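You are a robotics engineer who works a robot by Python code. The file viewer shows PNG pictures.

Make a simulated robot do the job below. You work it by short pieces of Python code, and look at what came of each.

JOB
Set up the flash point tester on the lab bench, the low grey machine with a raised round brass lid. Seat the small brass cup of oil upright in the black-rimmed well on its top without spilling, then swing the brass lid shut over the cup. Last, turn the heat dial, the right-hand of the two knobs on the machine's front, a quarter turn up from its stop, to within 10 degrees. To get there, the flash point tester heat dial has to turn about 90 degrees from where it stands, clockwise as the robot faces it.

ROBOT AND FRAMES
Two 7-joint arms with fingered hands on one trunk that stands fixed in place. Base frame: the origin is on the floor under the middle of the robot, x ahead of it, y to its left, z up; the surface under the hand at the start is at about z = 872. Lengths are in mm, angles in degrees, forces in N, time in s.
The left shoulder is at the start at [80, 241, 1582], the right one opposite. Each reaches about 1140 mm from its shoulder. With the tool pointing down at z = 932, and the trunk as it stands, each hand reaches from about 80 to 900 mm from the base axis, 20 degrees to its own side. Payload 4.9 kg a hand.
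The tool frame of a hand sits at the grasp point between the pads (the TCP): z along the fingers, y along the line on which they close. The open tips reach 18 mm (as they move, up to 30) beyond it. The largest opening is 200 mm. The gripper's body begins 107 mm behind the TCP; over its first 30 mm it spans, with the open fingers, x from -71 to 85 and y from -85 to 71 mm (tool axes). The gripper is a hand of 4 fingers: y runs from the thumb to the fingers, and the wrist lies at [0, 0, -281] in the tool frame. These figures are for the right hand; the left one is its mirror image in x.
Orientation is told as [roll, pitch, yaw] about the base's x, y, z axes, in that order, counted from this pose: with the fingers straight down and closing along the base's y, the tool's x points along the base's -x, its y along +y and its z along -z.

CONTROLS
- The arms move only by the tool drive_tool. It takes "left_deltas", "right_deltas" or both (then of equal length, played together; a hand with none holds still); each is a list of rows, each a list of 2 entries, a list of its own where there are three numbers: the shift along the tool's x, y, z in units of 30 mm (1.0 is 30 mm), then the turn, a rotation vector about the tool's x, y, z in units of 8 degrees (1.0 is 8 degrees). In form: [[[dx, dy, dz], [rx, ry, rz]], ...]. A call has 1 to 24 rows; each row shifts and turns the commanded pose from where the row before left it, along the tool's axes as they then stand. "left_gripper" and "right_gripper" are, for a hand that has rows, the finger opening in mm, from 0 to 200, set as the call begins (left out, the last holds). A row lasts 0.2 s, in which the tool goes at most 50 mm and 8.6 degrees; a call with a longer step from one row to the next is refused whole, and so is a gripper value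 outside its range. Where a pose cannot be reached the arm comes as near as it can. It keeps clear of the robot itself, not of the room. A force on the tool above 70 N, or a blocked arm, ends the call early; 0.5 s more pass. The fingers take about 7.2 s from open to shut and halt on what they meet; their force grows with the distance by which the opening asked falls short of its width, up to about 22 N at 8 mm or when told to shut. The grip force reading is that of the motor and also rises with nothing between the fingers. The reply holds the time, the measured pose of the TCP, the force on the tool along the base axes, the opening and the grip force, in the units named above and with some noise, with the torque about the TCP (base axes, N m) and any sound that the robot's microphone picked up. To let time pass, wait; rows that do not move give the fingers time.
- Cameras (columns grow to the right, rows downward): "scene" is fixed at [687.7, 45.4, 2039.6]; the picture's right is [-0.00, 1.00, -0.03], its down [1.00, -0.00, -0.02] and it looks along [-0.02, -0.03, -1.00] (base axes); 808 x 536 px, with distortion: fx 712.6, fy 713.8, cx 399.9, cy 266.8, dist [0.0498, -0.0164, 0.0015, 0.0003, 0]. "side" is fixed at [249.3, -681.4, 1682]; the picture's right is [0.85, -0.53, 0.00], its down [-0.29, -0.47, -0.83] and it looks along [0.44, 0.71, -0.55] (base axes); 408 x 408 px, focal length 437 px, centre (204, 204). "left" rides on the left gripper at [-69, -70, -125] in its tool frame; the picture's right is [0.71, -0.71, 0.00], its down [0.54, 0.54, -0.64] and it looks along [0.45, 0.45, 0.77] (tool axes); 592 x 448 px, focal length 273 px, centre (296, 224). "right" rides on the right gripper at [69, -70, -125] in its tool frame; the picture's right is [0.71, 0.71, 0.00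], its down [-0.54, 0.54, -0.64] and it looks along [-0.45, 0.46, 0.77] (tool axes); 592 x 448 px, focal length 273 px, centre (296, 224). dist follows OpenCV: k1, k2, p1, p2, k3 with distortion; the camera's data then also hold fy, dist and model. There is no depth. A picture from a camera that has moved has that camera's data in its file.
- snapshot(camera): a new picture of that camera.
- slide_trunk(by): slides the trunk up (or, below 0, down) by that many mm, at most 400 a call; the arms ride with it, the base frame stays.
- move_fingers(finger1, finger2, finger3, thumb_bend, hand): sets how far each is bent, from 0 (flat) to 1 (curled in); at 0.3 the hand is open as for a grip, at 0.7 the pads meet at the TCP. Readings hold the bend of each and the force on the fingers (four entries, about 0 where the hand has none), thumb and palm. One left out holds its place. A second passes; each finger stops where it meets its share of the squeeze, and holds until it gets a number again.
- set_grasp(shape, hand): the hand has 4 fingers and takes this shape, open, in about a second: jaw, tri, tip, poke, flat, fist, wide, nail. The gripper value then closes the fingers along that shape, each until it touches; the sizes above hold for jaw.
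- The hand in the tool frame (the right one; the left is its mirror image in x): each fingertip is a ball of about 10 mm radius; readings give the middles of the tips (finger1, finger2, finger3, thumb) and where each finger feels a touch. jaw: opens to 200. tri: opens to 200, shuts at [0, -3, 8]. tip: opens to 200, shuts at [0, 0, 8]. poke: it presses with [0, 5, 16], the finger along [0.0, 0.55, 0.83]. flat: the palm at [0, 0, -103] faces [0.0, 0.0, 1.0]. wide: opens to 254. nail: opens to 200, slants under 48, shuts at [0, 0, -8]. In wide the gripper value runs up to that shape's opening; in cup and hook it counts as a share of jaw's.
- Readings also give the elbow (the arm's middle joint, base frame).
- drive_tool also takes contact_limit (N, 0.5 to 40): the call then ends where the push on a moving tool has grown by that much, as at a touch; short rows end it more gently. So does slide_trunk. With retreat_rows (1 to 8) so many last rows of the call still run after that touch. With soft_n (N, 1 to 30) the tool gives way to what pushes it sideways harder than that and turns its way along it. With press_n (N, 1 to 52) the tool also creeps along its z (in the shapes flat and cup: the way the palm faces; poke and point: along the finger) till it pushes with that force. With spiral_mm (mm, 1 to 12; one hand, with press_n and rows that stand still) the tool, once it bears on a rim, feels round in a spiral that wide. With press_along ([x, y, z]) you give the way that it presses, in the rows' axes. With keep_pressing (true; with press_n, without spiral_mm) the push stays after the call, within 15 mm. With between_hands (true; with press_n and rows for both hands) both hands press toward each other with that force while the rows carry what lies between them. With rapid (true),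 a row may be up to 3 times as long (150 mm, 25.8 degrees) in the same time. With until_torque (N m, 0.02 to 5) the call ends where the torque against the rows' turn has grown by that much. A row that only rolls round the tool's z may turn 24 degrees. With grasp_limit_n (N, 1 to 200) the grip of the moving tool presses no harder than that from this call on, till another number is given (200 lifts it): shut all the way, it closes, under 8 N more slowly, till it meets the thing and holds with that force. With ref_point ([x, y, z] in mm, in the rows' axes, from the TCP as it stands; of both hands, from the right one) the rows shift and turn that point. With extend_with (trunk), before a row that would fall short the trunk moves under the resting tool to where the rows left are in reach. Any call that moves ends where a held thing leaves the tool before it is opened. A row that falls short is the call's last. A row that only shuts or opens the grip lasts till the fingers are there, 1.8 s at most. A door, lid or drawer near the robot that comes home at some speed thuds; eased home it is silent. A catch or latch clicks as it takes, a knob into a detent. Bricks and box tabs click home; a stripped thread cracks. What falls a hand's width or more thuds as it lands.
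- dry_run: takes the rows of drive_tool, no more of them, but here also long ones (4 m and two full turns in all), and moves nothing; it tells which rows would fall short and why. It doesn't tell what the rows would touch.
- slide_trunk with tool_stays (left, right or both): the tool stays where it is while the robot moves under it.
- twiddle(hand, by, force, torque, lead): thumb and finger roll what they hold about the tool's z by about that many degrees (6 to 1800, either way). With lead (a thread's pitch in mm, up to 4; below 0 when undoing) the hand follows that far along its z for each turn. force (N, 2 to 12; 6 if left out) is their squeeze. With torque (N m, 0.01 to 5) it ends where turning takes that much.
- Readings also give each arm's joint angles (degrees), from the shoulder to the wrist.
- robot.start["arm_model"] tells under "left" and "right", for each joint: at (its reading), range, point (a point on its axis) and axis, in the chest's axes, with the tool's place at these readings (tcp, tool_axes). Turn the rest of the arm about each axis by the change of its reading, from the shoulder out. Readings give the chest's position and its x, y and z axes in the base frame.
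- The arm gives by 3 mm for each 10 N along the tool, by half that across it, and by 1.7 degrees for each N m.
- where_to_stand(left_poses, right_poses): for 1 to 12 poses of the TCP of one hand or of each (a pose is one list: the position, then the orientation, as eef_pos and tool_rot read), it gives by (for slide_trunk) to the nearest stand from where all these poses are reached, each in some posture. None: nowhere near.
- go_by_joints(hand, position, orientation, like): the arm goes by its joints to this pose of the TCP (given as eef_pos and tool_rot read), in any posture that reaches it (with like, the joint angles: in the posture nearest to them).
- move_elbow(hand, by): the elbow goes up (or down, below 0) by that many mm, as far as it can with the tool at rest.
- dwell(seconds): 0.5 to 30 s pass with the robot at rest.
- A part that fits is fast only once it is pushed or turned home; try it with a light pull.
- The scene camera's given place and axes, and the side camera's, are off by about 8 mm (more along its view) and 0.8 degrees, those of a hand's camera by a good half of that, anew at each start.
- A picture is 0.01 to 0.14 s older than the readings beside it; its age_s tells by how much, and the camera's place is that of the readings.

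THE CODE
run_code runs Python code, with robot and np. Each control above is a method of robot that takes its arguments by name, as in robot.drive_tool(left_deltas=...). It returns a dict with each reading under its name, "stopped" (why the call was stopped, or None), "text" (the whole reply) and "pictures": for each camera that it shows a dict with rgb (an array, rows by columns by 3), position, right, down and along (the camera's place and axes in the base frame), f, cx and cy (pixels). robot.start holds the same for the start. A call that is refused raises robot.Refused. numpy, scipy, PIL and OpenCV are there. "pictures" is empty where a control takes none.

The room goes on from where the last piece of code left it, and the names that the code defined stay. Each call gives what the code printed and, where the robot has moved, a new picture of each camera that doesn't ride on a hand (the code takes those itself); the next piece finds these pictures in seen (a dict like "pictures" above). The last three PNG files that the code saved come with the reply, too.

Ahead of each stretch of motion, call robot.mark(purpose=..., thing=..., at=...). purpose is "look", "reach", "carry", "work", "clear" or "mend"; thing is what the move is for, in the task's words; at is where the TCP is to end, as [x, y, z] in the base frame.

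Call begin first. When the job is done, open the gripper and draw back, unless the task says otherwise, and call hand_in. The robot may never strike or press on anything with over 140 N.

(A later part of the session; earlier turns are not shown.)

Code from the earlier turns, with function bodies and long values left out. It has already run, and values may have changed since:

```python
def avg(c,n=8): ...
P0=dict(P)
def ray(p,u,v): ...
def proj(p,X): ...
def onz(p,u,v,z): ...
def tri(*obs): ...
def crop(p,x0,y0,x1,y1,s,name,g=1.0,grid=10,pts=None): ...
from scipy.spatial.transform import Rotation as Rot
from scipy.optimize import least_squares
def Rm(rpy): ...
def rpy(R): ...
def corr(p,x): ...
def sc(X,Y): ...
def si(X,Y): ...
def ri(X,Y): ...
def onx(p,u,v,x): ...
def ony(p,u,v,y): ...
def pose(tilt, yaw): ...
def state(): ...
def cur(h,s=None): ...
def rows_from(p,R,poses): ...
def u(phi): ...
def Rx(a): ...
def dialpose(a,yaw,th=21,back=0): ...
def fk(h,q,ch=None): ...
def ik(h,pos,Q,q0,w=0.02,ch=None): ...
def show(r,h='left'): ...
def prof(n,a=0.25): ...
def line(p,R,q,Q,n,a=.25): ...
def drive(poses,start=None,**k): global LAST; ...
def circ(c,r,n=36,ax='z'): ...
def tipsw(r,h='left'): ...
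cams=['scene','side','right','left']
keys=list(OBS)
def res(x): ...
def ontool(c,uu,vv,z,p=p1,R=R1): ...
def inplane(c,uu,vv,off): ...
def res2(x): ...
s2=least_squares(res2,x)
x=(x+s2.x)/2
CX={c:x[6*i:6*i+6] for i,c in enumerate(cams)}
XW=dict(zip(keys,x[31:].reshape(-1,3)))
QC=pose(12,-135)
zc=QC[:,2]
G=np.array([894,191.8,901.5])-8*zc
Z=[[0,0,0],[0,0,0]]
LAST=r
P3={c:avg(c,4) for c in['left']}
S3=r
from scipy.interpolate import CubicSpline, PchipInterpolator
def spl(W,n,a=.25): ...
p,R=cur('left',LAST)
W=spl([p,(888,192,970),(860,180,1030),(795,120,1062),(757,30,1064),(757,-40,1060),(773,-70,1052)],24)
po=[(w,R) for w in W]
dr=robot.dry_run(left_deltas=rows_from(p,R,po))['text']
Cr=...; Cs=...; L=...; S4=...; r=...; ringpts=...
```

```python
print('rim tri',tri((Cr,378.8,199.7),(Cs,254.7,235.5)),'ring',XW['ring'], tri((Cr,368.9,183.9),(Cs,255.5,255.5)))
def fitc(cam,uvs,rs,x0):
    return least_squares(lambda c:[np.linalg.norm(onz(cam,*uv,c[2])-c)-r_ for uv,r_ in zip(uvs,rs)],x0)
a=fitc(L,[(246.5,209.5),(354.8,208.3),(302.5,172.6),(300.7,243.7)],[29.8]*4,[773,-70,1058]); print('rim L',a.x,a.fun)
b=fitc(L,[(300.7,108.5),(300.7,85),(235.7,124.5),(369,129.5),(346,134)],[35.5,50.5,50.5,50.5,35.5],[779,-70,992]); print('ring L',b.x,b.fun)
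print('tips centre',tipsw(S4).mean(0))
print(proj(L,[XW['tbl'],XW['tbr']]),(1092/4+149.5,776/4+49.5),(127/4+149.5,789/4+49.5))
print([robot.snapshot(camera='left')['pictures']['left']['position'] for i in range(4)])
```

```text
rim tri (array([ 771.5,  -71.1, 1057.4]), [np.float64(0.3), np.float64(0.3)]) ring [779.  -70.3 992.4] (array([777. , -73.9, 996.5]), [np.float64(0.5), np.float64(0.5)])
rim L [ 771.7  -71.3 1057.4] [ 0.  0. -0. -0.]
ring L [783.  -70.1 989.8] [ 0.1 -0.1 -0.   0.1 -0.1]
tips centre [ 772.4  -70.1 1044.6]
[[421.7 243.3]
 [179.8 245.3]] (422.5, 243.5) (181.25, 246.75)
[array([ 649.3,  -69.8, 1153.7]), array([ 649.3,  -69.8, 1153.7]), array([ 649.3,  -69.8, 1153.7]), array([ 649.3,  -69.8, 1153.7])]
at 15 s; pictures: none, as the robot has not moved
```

```python
p,R=cur('left',LAST)
off=[(2,0,-1),(5.5,0,-3),(7.7,0,-6),(8,0,-10),(8,0,-14),(8,0,-17.5),(8,0,-20),(8,0,-22)]+[(8,0,-22-1.2*i) for i in range(1,11)]
r=drive([(p+o,R) for o in off],contact_limit=2.5); show(r)
P5={c:avg(c,6) for c in['side','left','right']}; S5=r
L=corr(P5['left'],CX['left']); crop(L,150,50,450,330,4,'a.png',g=.6,grid=10,pts=proj(L,ringpts))
Cs=corr(P5['side'],CX['side']); crop(Cs,205,155,315,285,9,'b.png',g=.7,grid=10)
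Cr=corr(P5['right'],CX['right']); crop(Cr,325,145,445,275,9,'c.png',g=.7,grid=10)
```

```text
stopped stopped in row 11 (left hand): the force on the tool changed by as much as was asked; the commanded pose now lies on the row's line, as far along as the tool got
t 18.0
left_eef_pos [780.1, -69.7, 1029.3]
left_tool_rot [8.3, 8.3, -134.5]
left_ft_force [0.5, 0.6, -2.3]
left_wrist_torque [0.03, -0.03, -0.01]
left_finger_gap 58.0
left_grasp_force 11.9
left_bend [0.59, 0.59, 0.6, 0.59]
left_finger forces [10.3, 10.2, 8.9, 0.0, 10.6, 0.1]
left_fingertips [[-36.7, -0.4, 7.0], [-1.1, 36.9, 7.5], [36.9, 0.2, 6.9], [-0.5, -36.6, 6.5]]
left_joint angles [-60.9, 58.1, 79.7, 68.6, -55.6, -75.1, -51.0]
left_elbow [300.9, -75.0, 1350.5]
chest position [8.7, -2.2, 1581.0]
+ left_touch [[-29.5, 1.0, 7.6], [0.5, 29.9, 5.8], [29.7, -0.2, 6.9], [-2.4, -29.0, 8.1]]
+ left joints allow a turn about the tool's z of [130.0, -230.0]
+ stopped in row 11 (left hand) the force on the tool changed by as much as was asked; the commanded pose now lies on the row's line, as far along as the tool got
at 18 s; pictures: scene, side, a.png, b.png, c.png
```

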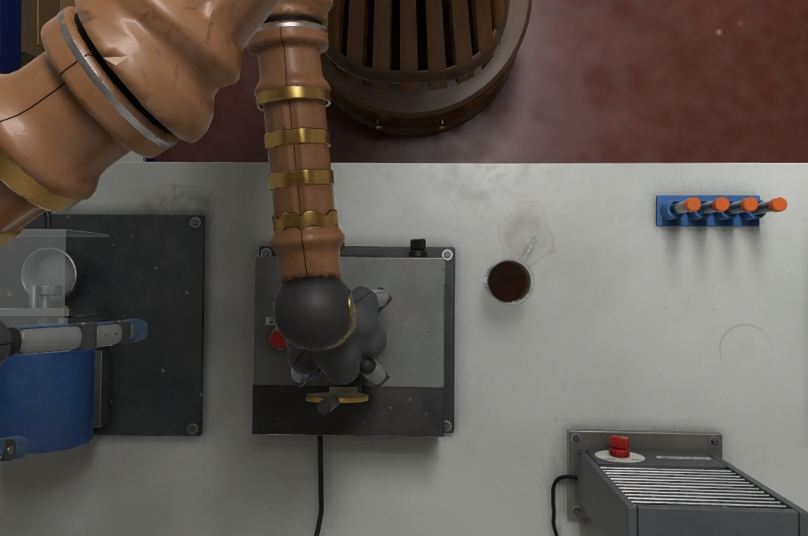

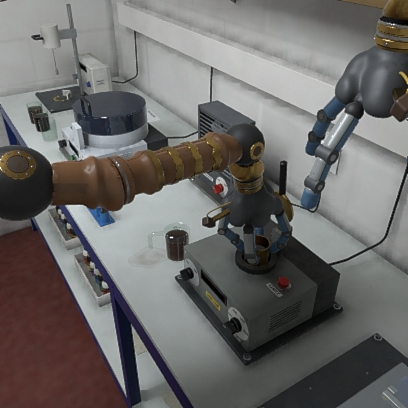

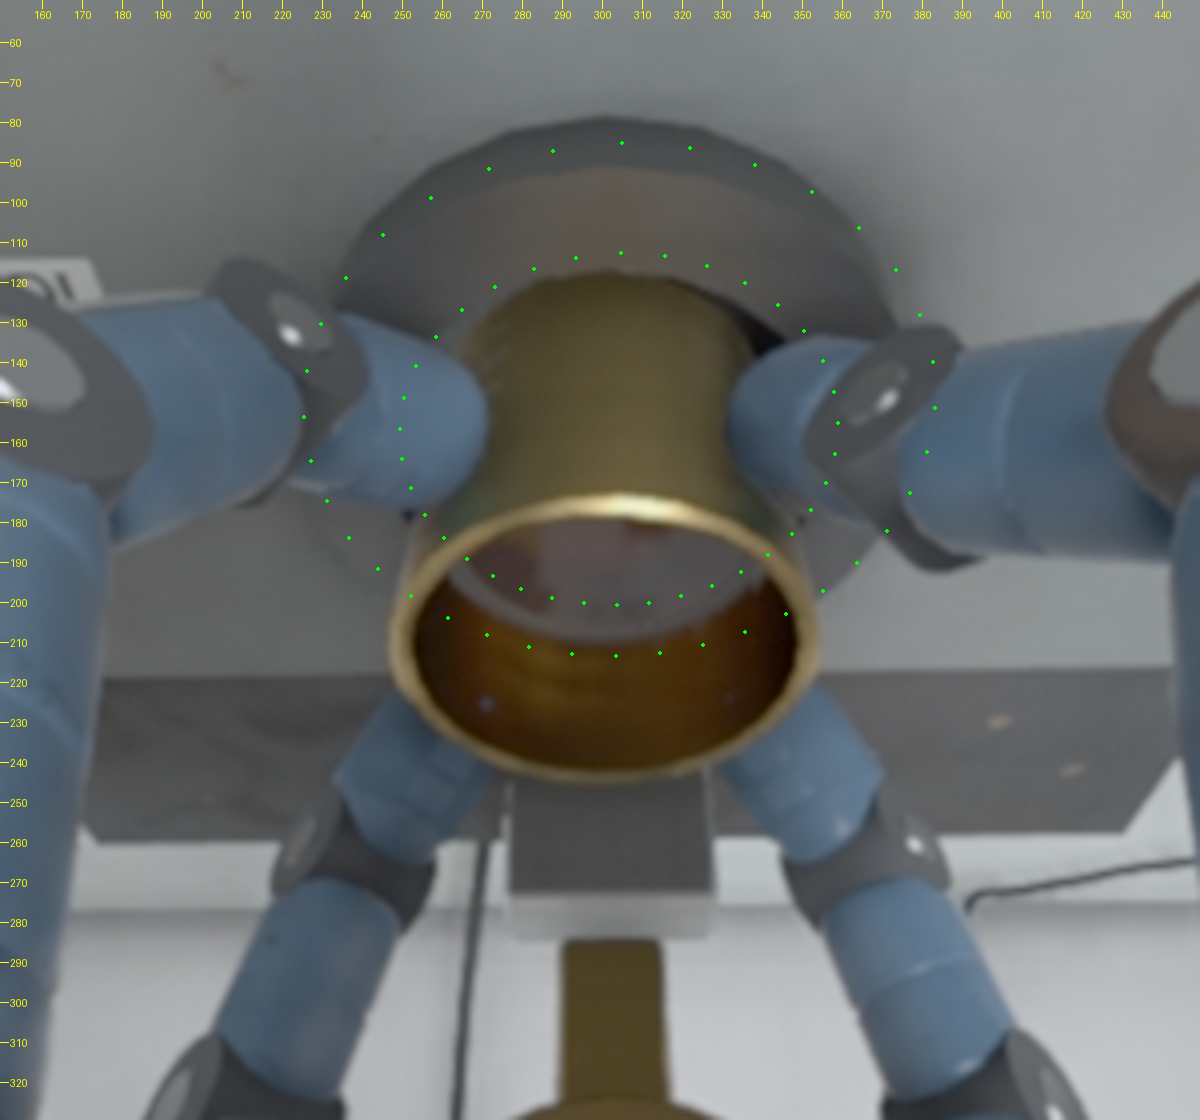

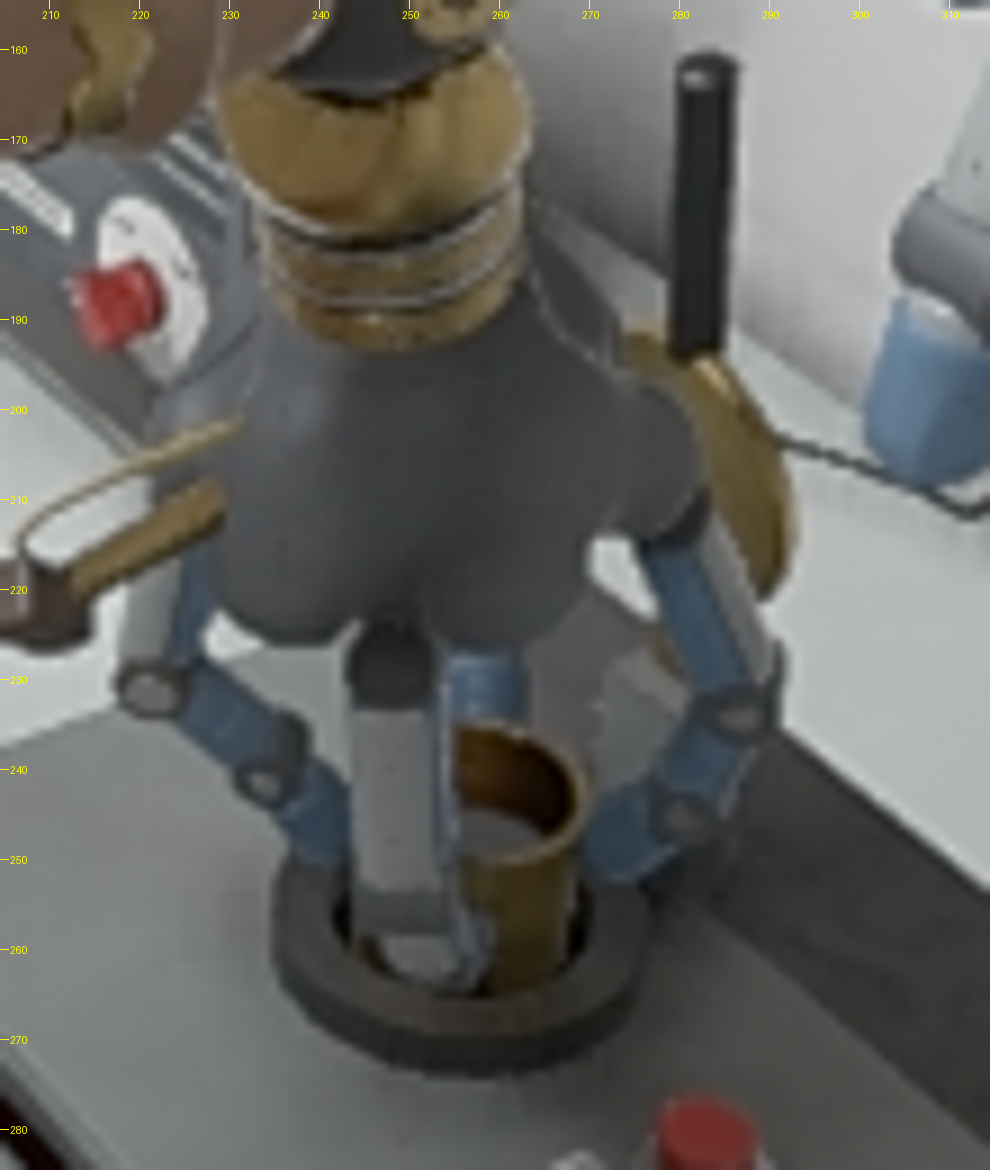

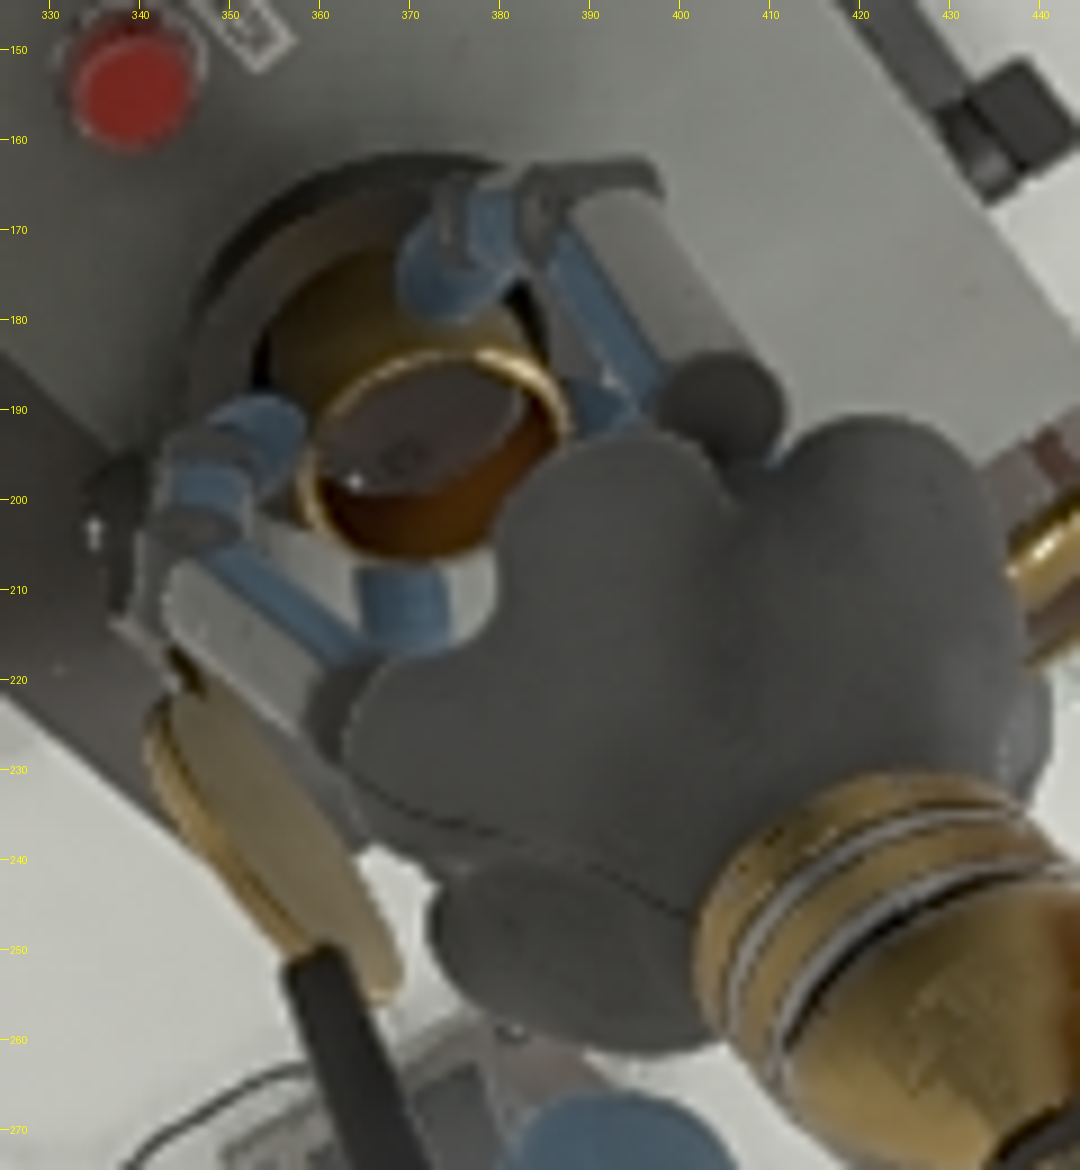

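```python
p,R=cur('left',LAST)
r=drive([(p+[0,0,-1.0],R)]*3); show(r)
p,R=cur('left',LAST)
H=np.array([850.5,-70.5,1040.]); D=np.array([637.,-170,927.])
def dialpose(a,yaw,th=12,back=0):
    Q=Rx(a)@pose(90-th,yaw); return (D-Q[:,2]*(8+back),Q)
def lidpose(f,te,y1,rad=170):
    Q=pose(12+(te-12)*(85-f)/85,y1); return (H+u(f)*rad-8*Q[:,2],Q)
for y1,y2s in[(-135,[-90,0]),(-135,[-270]),(-45,[0]),(-225,[-270])]:
  for te in(45,60,72):
    path=[([770,-70,1150],QC)]+[lidpose(f,te,y1) for f in(85,70,55,40,25,10,0)]
    b=path[-1][0]-45*pose(te,y1)[:,2]
    path+=[(b,pose(te,y1))]
    y2=y2s[-1]
    if len(y2s)>1: path+=[((b+dialpose(-45,y2,back=50)[0])/2,pose((te+80)/2,-45))]
    path+=[dialpose(-45,y2,back=50),dialpose(-45,y2),dialpose(0,y2),dialpose(45,y2),dialpose(45,y2,back=60)]
    print(y1,y2,te,len(path),robot.dry_run(left_deltas=rows_from(p,R,path))['text'].split('\n')[0])
```

```text
stopped None
t 18.7
left_eef_pos [780.6, -69.8, 1029.2]
left_tool_rot [8.3, 8.4, -134.4]
left_ft_force [0.1, 1.0, 0.7]
left_wrist_torque [-0.02, 0.05, -0.02]
left_finger_gap 58.0
left_grasp_force 12.1
left_bend [0.59, 0.59, 0.6, 0.59]
left_finger forces [10.2, 10.3, 9.4, 0.0, 10.6, 0.0]
left_fingertips [[-36.7, -0.4, 7.0], [-1.1, 36.9, 7.5], [36.9, 0.2, 6.9], [-0.5, -36.6, 6.5]]
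left_joint angles [-60.8, 58.1, 79.6, 68.4, -55.6, -75.0, -50.9]
left_elbow [304.5, -74.5, 1352.0]
chest position [8.5, -2.1, 1581.1]
+ left_mean force [0.34, 0.06, -0.49]
+ left_touch [[-29.9, 1.1, 7.7], [1.0, 30.2, 6.1], [29.6, 0.0, 5.9], [-1.5, -28.8, 8.4]]
+ right_mean force [-0.03, 0.03, 0.23]
+ left joints allow a turn about the tool's z of [130.0, -230.0]
-135 0 45 15 left hand would fall short: row 11, 12, 13, 14 (row 11: the arm would meet the robot's body; short by 38.0 mm and 39.0 degrees; another posture of the arm reaches the last pose; with extend_with the robot looks for a place from which the rows are in reach)
-135 0 60 15 left hand would fall short: row 11, 12, 13, 14 (row 11: joint 7 at its end (1 is at the shoulder); short by 43.0 mm and 46.0 degrees; another posture of the arm reaches the last pose; with extend_with the robot looks for a place from which the rows are in reach)
-135 0 72 15 left hand would fall short: row 11, 12, 13, 14 (row 11: joint 7 at its end (1 is at the shoulder); short by 46.0 mm and 52.0 degrees; another posture of the arm reaches the last pose; with extend_with the robot looks for a place from which the rows are in reach)
-135 -270 45 14 every row is in reach
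-135 -270 60 14 every row is in reach
-135 -270 72 14 every row is in reach
-45 0 45 14 left hand would fall short: row 10, 11, 12, 13 (row 10: the arm would meet the robot's body; short by 52.0 mm and 27.0 degrees; another posture of the arm reaches the last pose; with extend_with the robot looks for a place from which the rows are in reach)
-45 0 60 14 left hand would fall short: row 10, 11, 12, 13 (row 10: the arm would meet the robot's body; short by 62.0 mm and 34.0 degrees; another posture of the arm reaches the last pose; with extend_with the robot looks for a place from which the rows are in reach)
-45 0 72 14 left hand would fall short: row 10, 11, 12, 13 (row 10: joint 7 at its end (1 is at the shoulder); short by 74.0 mm and 41.0 degrees; another posture of the arm reaches the last pose; with extend_with the robot looks for a place from which the rows are in reach)
-225 -270 45 14 every row is in reach
-225 -270 60 14 every row is in reach
-225 -270 72 14 every row is in reach
at 19 s; pictures: scene, side
```

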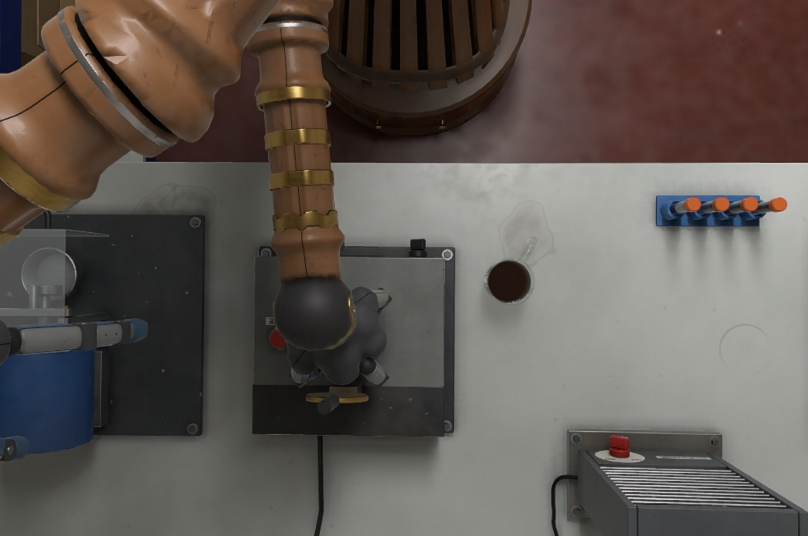

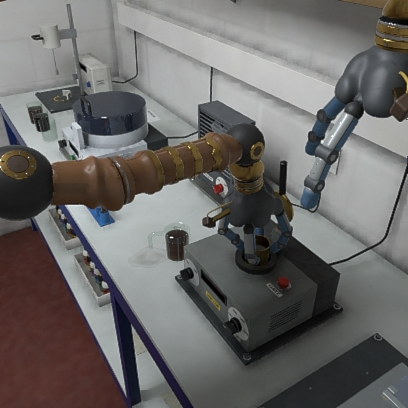

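```python
p,R=cur('left',LAST)
HG=np.array([835.5,-70.3,1210.])-8*zc
W=spl([p,p-34*zc,(769,-70,1120),(776,-70,1180),(803,-70.2,1212),HG],15,.3)
print(W)
robot.mark(purpose='clear',thing='brass cup of oil',at=list(map(float,p)))
r=robot.drive_tool(left_deltas=[Z],left_gripper=76); LAST=r; print(r['t'],r['left_finger_gap'],r['left_finger forces'],r['stopped'])
if r['left_finger_gap']>72:
    robot.mark(purpose='reach',thing='brass lid',at=list(map(float,HG)))
    r=drive([(w,R) for w in W],start=(p,R)); show(r)
    P6={c:avg(c,6) for c in['side','left','right']}; S6=r
    L=corr(P6['left'],CX['left']); crop(L,150,0,450,330,4,'a.png',g=.6,grid=10,pts=proj(L,np.vstack([tipsw(S6),tipsw(S6).mean(0),XW['htop']])))
    Cs=corr(P6['side'],CX['side']); crop(Cs,225,115,335,285,8,'b.png',g=.7,grid=10,pts=proj(Cs,np.vstack([tipsw(S6),tipsw(S6).mean(0)])))
    Cr=corr(P6['right'],CX['right']); crop(Cr,315,145,445,315,8,'c.png',g=.7,grid=10,pts=proj(Cr,np.vstack([tipsw(S6),tipsw(S6).mean(0)])))
```

```text
[[ 779.8  -69.8 1032.5]
 [ 777.7  -69.8 1041.8]
 [ 774.6  -69.8 1056.3]
 [ 771.9  -69.8 1074.2]
 [ 770.1  -69.9 1093.4]
 [ 769.2  -70.  1112.7]
 [ 768.8  -70.  1132.1]
 [ 769.4  -70.  1151.4]
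 [ 772.8  -70.  1170.4]
 [ 780.   -70.  1188.3]
 [ 791.5  -70.1 1203.7]
 [ 806.6  -70.2 1213.5]
 [ 820.9  -70.3 1216.8]
 [ 830.5  -70.3 1217.6]
 [ 833.8  -70.3 1217.8]]
20.1 76.8 [0.0, 0.0, 0.0, 0.0, 0.0, 0.0] None
stopped None
t 23.4
left_eef_pos [833.2, -69.2, 1217.5]
left_tool_rot [8.1, 8.4, -134.5]
left_ft_force [-0.8, -0.7, -0.1]
left_wrist_torque [-0.02, 0.01, 0.01]
left_finger_gap 76.9
left_grasp_force 0.0
left_bend [0.55, 0.55, 0.55, 0.55]
left_finger forces [0.0, 0.0, 0.0, 0.0, 0.0, 0.0]
left_fingertips [[-46.7, 0.0, 7.5], [-0.2, 46.8, 8.2], [48.0, 0.1, 8.5], [-0.4, -47.2, 7.5]]
left_joint angles [-55.2, 70.7, 70.9, 68.4, -63.2, -87.6, -52.8]
left_elbow [357.1, -86.3, 1443.3]
chest position [8.9, -2.1, 1580.8]
+ left joints allow a turn about the tool's z of [130.0, -210.0]
at 23 s; pictures: scene, side, a.png, b.png, c.png
```

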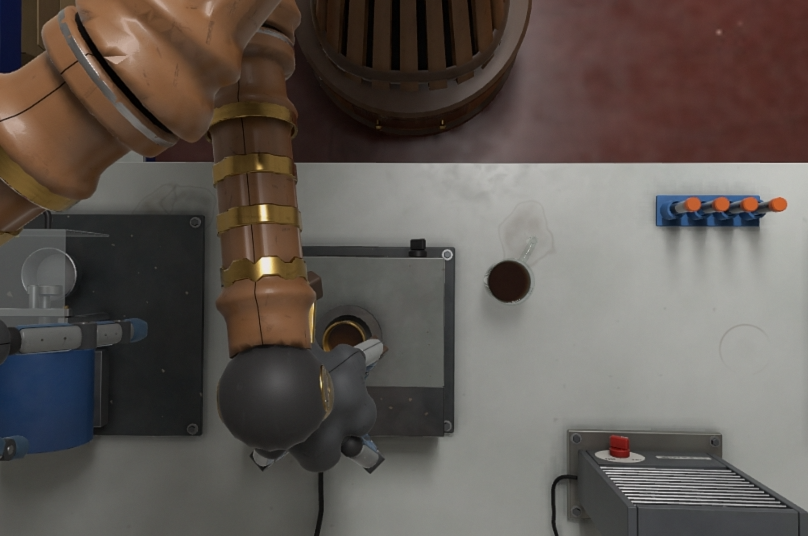

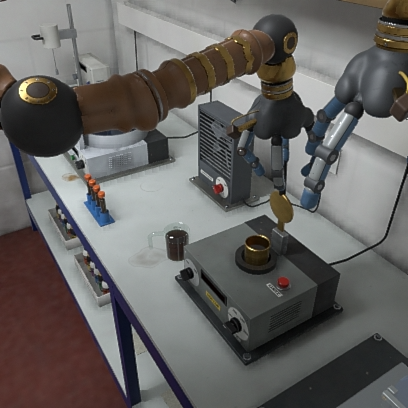

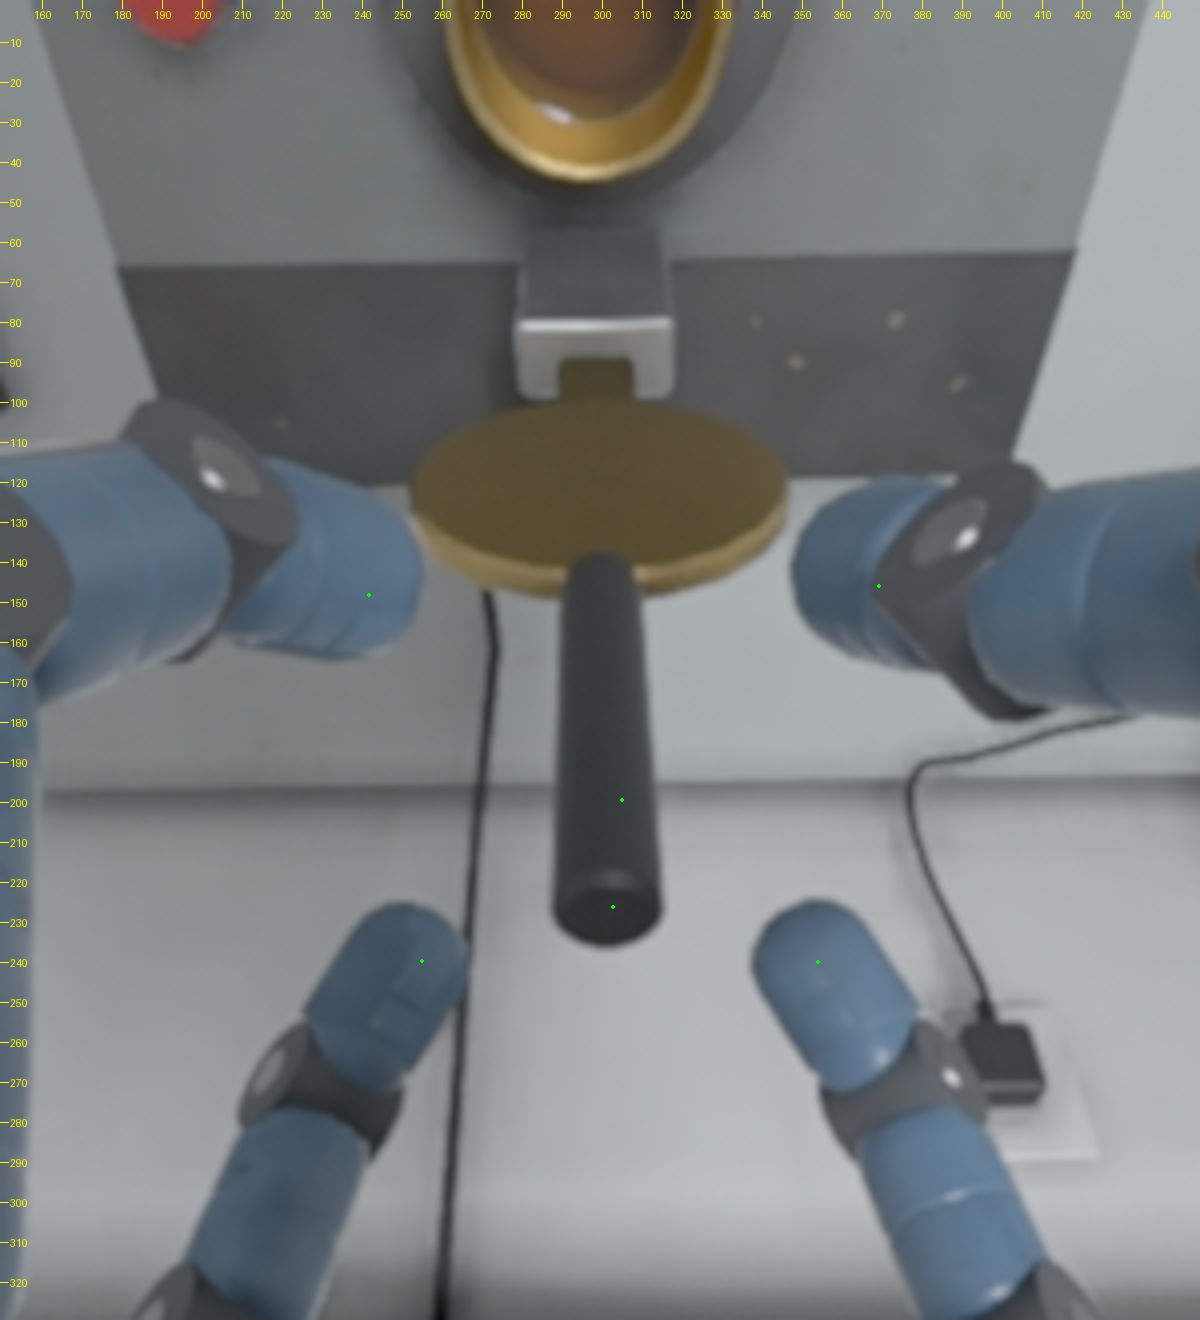

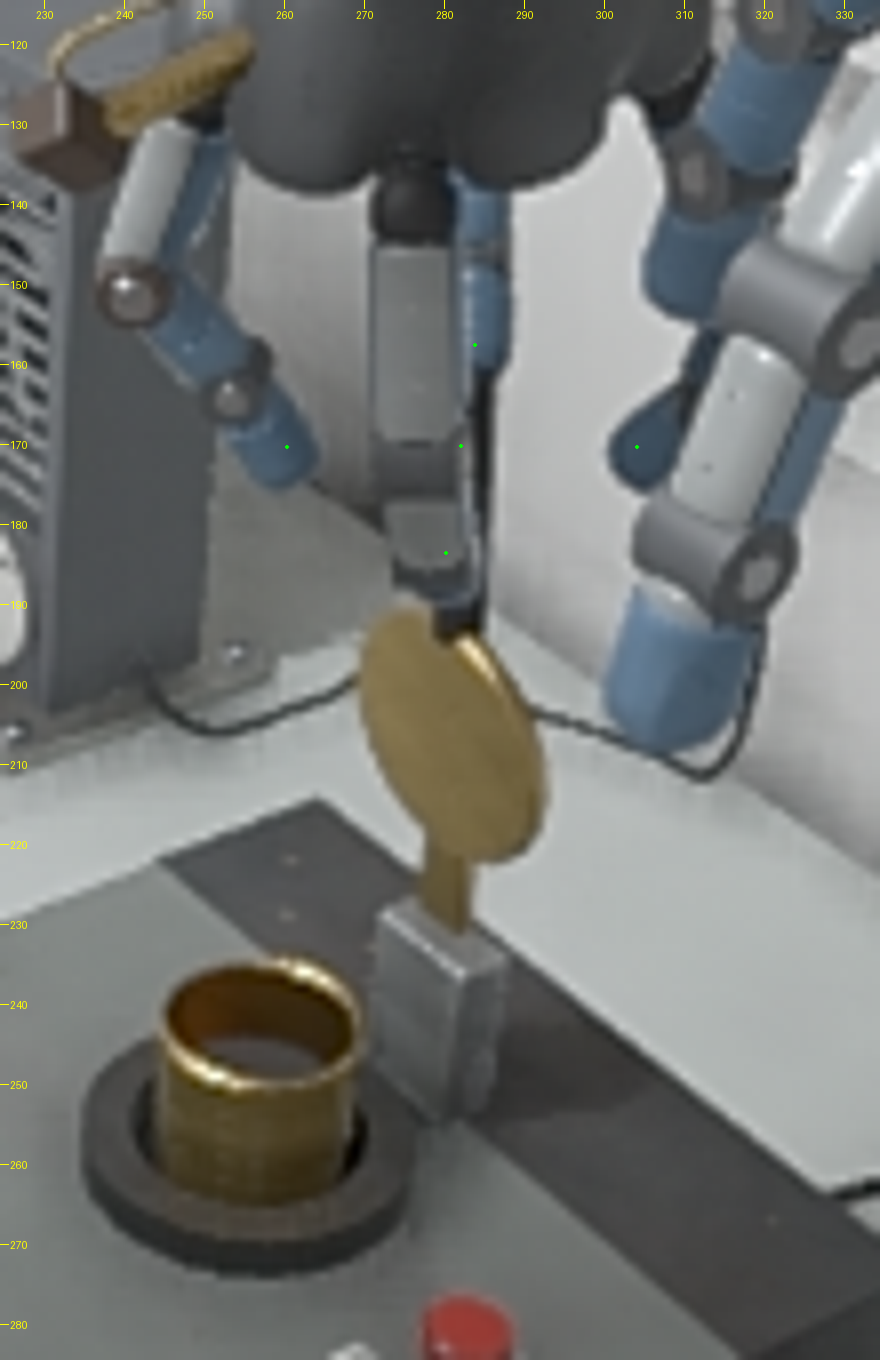

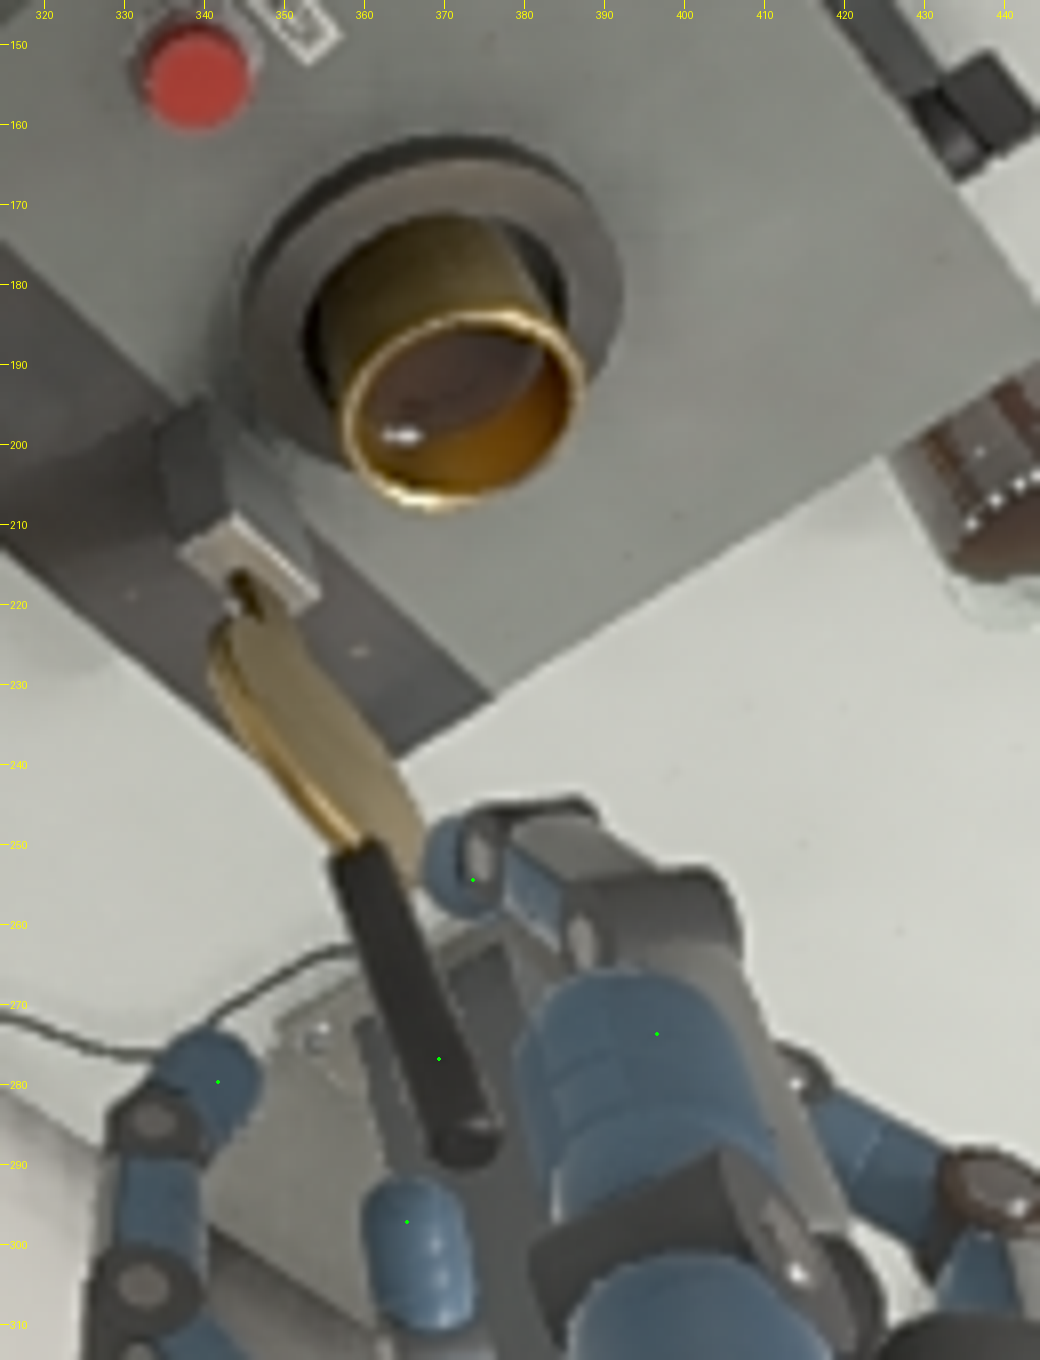

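```python
r=robot.drive_tool(left_deltas=[Z]*11,left_gripper=0,grasp_limit_n=8); LAST=r; show(r)
p,R=cur('left',LAST); T=tipsw(r).mean(0); print(T)
H=np.array([850.5,T[1],1039.5]); v=T-H; rad=np.linalg.norm(v); f0=np.degrees(np.arctan2(v[2],-v[0])); print(rad,f0)
tl=R.T@(T-p); RL=R.copy()
def lidp(f,te=66):
    Q=Rot.from_euler('y',-(te-12)*(f0-f)/f0,degrees=True).as_matrix()@RL; return (H+u(f)*rad-Q@tl,Q)
po=[lidp(f0+(7-f0)*s) for s in prof(20,.25)]
print(robot.dry_run(left_deltas=rows_from(p,R,po+[lidp(3),lidp(-2)]))['text'])
L=corr(avg('left',3),CX['left']); crop(L,150,0,450,330,3,'a.png',g=.6,grid=10)
```

```text
stopped None
t 28.4
left_eef_pos [832.7, -69.4, 1217.3]
left_tool_rot [8.3, 8.6, -134.5]
left_ft_force [0.7, -1.6, 0.3]
left_wrist_torque [-0.05, 0.02, 0.0]
left_finger_gap 9.3
left_grasp_force 5.7
left_bend [0.68, 0.67, 0.67, 0.68]
left_finger forces [5.9, 6.2, 5.9, 0.1, 4.5, 0.0]
left_fingertips [[-14.2, 0.3, 8.2], [-0.3, 16.7, 8.9], [16.2, 0.5, 8.9], [-0.2, -14.0, 8.1]]
left_joint angles [-55.3, 70.6, 71.0, 68.6, -63.1, -87.6, -53.0]
left_elbow [354.3, -86.6, 1445.4]
chest position [9.0, -2.5, 1580.8]
+ left_mean force [0.27, -0.59, 0.05]
+ left_touch [[-6.9, -0.1, 8.8], [-0.4, 9.4, 8.4], [9.4, -0.3, 8.3], [0.5, -6.9, 8.6]]
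+ right_mean force [0.01, -0.04, 0.08]
+ left joints allow a turn about the tool's z of [130.0, -210.0]
[ 835.3  -69.7 1209.1]
170.31738941437422 84.8886359518963
every row is in reach
left fingertips at the last pose, as now bent (base frame): [[676.0, -81.0, 1023.0], [684.0, -83.0, 1043.0], [684.0, -60.0, 1043.0], [675.0, -61.0, 1023.0]]
at 28 s; pictures: scene, side, a.png
```

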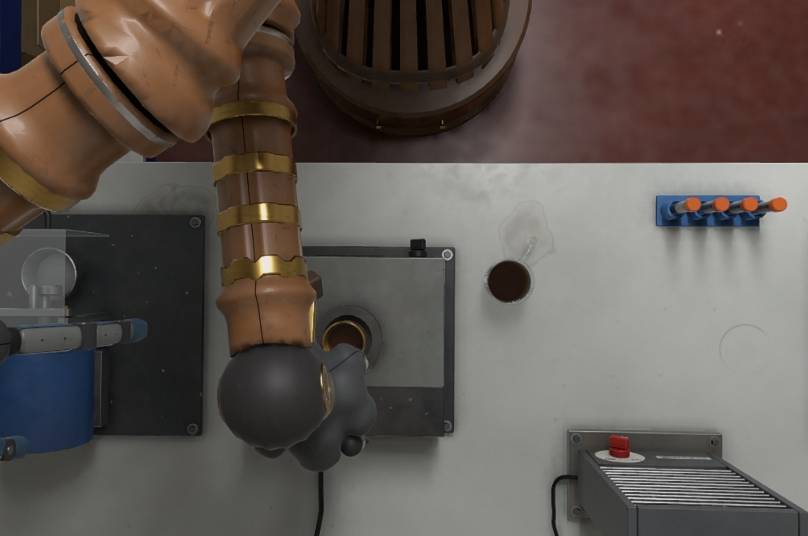

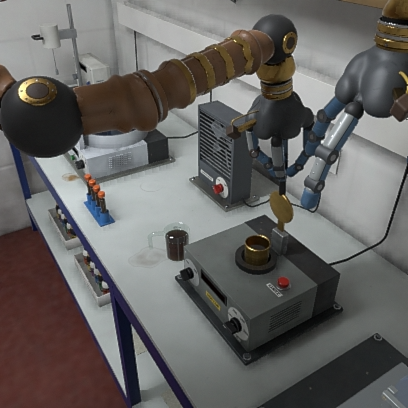

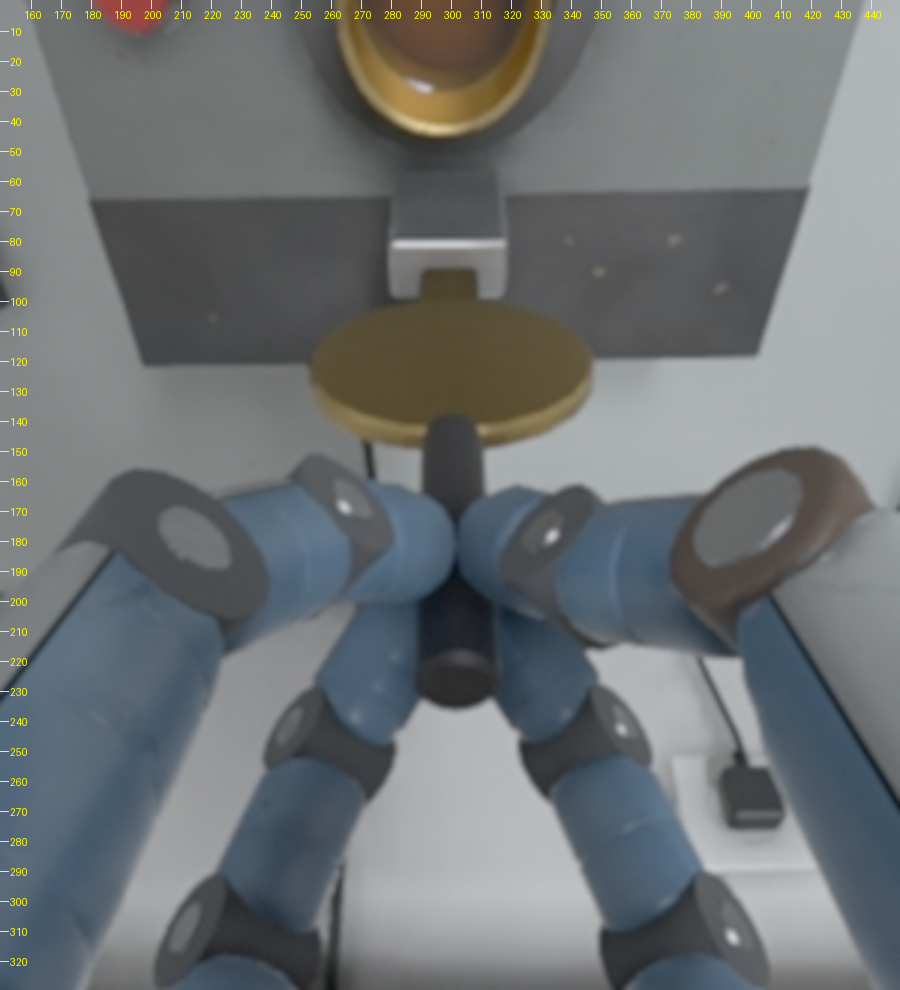

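```python
robot.mark(purpose='work',thing='brass lid',at=list(map(float,lidp(0)[0])))
r=drive(po); show(r); print(po[-1][0],rpy(po[-1][1]))
P7={c:avg(c,4) for c in['side','left','right']}; S7=r
L=corr(P7['left'],CX['left']); crop(L,100,0,500,350,3,'a.png',g=.6,grid=10)
Cs=corr(P7['side'],CX['side']); crop(Cs,160,170,310,310,7,'b.png',g=.7,grid=10)
```

```text
stopped None
t 33.0
left_eef_pos [674.7, -70.7, 1064.6]
left_tool_rot [52.9, 38.7, -115.1]
left_ft_force [6.0, -0.4, 1.4]
left_wrist_torque [0.02, -0.24, 0.0]
left_finger_gap 10.5
left_grasp_force 8.1
left_bend [0.68, 0.68, 0.67, 0.68]
left_finger forces [8.4, 8.7, 10.3, 0.0, 6.8, 0.0]
left_fingertips [[-14.8, -0.8, 9.2], [-0.4, 16.6, 7.6], [15.7, -0.4, 7.6], [0.1, -14.5, 7.9]]
left_joint angles [-107.1, 50.9, 112.6, 103.3, -27.2, -20.8, -66.5]
left_elbow [17.2, -92.8, 1288.4]
chest position [7.2, -2.5, 1581.7]
+ left_touch [[-7.7, 0.4, 7.3], [0.6, 9.0, 9.9], [8.4, 0.4, 10.0], [0.3, -8.5, 6.2]]
+ left joints allow a turn about the tool's z of [100.0, -150.0]
[ 673.5  -69.4 1063.6] [  52.3   38.6 -115.5]
at 33 s; pictures: scene, side, a.png, b.png
```

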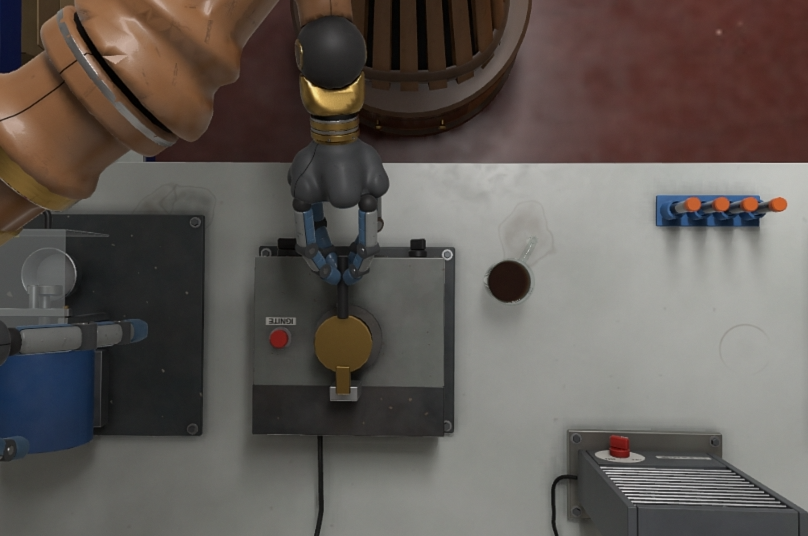

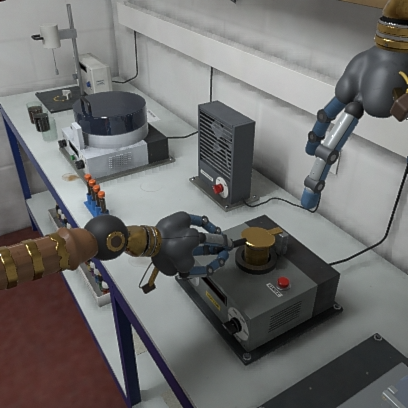

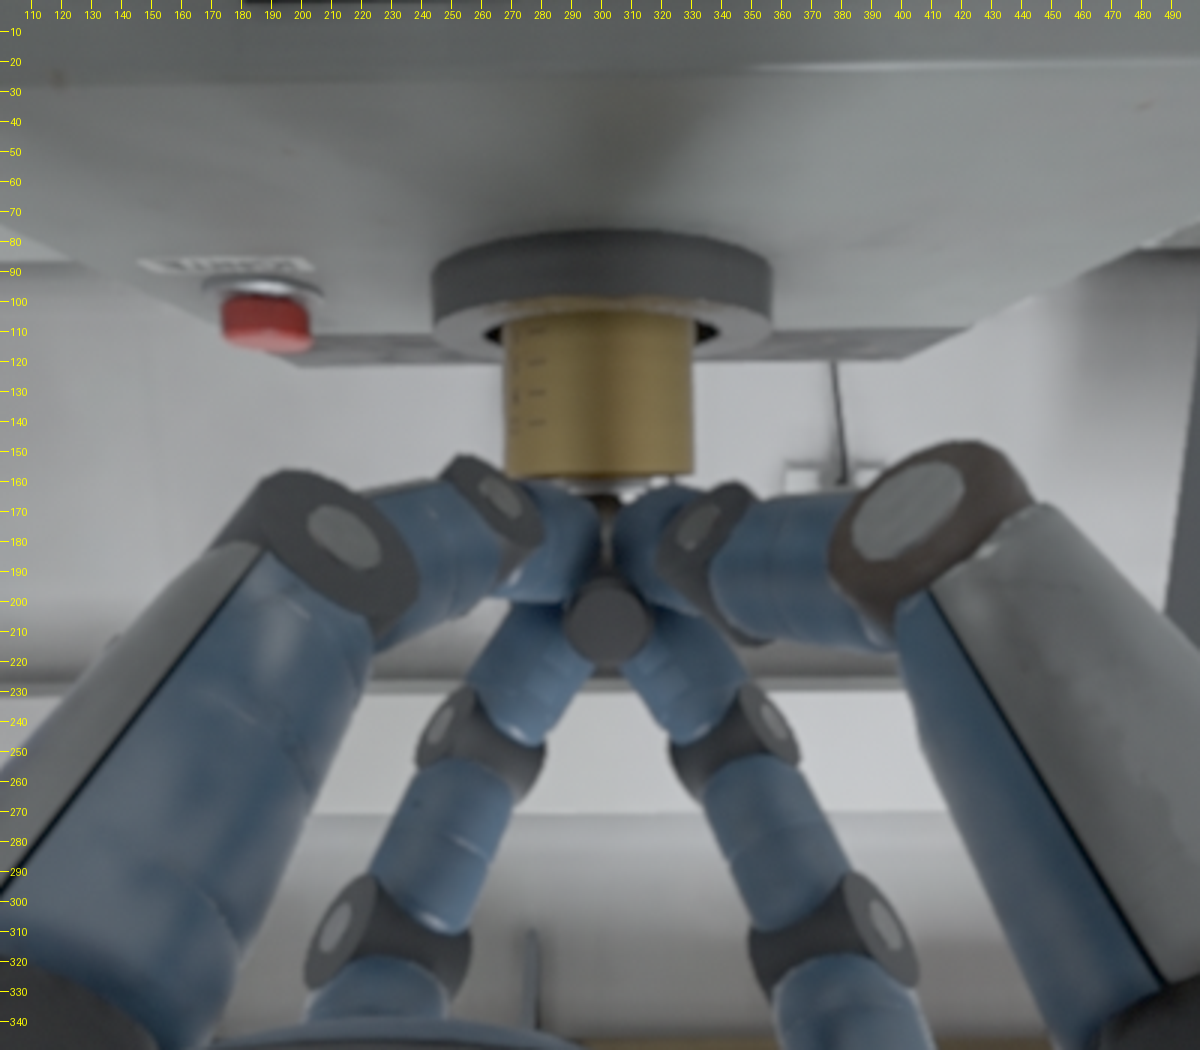

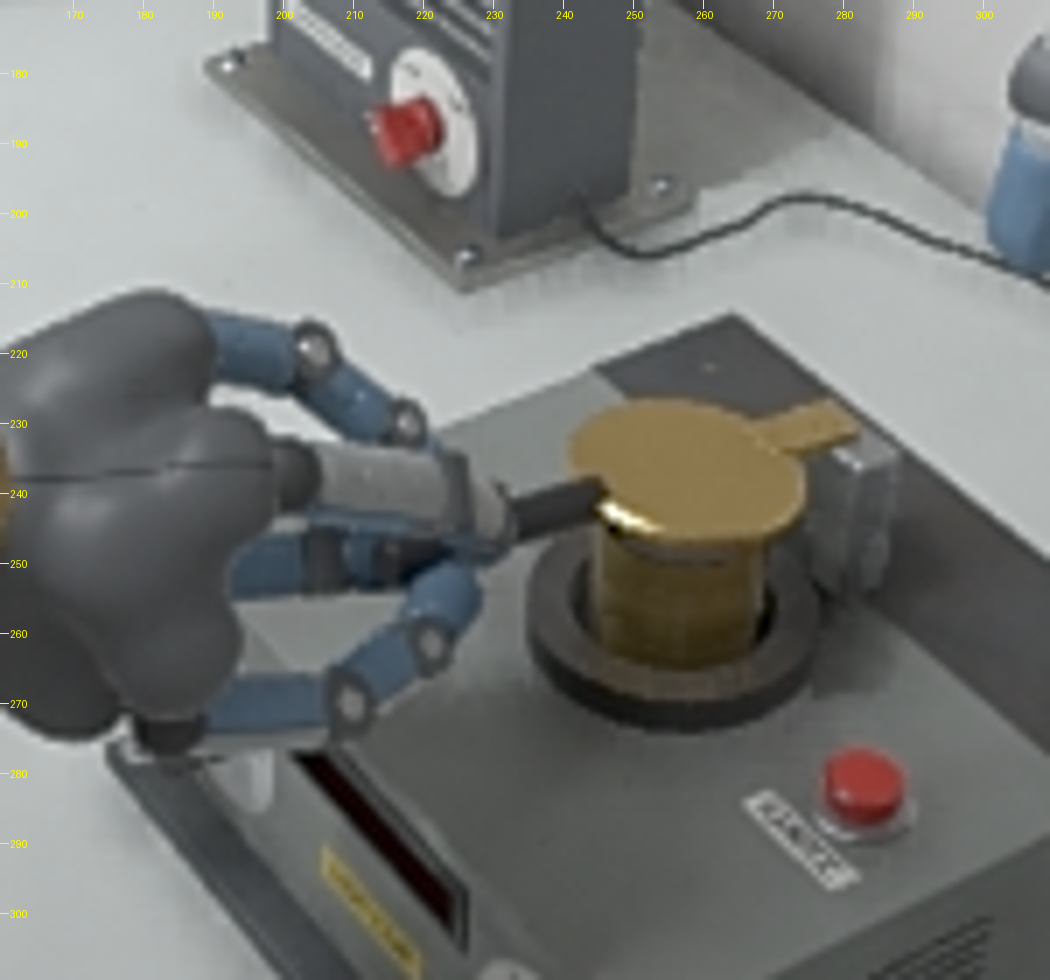

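```python
p,R=cur('left',LAST)
H2=np.array([852,p[1],1043.])
def about(p,R,c,ax,a):
    M=Rot.from_euler(ax,a,degrees=True).as_matrix(); return (c+M@(p-c),M@R)
angs=[.8,2,3.2,4.1,4.8,5.4,6,6.5,7,7.5,8,8.5,9,9.5]
po2=[about(p,R,H2,'y',-a) for a in angs]
print(robot.dry_run(left_deltas=rows_from(p,R,po2))['text'])
r=drive(po2,contact_limit=4); show(r); print(r['text'][-300:])
P8={c:avg(c,6) for c in['scene','side','left','right']}; S8=r
L=corr(P8['left'],CX['left']); crop(L,100,0,500,350,3,'a.png',g=.6,grid=10)
Cs=corr(P8['side'],CX['side']); crop(Cs,160,170,310,310,7,'b.png',g=.7,grid=10)
print(tipsw(r).mean(0))
```

```text
every row is in reach
left fingertips at the last pose, as now bent (base frame): [[677.0, -82.0, 1021.0], [683.0, -82.0, 1042.0], [683.0, -60.0, 1042.0], [676.0, -61.0, 1021.0]]
stopped stopped in row 8 (left hand): the force on the tool changed by as much as was asked; the commanded pose now lies on the row's line, as far along as the tool got
t 36.8
left_eef_pos [673.0, -69.5, 1048.1]
left_tool_rot [59.7, 40.9, -111.1]
left_ft_force [4.5, -2.0, 0.3]
left_wrist_torque [0.0, -0.14, -0.04]
left_finger_gap 10.6
left_grasp_force 8.9
left_bend [0.68, 0.68, 0.67, 0.68]
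left_finger forces [9.1, 7.8, 7.4, 0.0, 7.7, 0.1]
left_fingertips [[-13.8, -0.1, 9.0], [-0.4, 16.6, 7.6], [15.9, -1.5, 8.6], [0.1, -14.5, 7.9]]
left_joint angles [-101.5, 59.3, 122.5, 99.3, 35.0, -13.6, -137.1]
left_elbow [39.9, -129.2, 1335.3]
chest position [7.4, -2.8, 1581.5]
+ left_touch [[-7.2, -0.2, 7.1], [0.4, 8.3, 10.5], [8.8, 0.4, 10.5], [1.6, -7.7, 6.2]]
+ left joints allow a turn about the tool's z of [70.0, -90.0]
+ stopped in row 8 (left hand) the force on the tool changed by as much as was asked; the commanded pose now lies on the row's line, as far along as the tool got
): [-600.0, 240.0]
chest position: [7.4, -2.8, 1581.5]
chest axes: [[1.0, -0.0001, -0.0045], [0.0001, 1.0, 0.0015], [0.0045, -0.0015, 1.0]]
stopped in row 8 (left hand): the force on the tool changed by as much as was asked; the commanded pose now lies on the row's line, as far along as the tool got
[ 680.8  -69.3 1045.3]
at 37 s; pictures: scene, side, a.png, b.png
```

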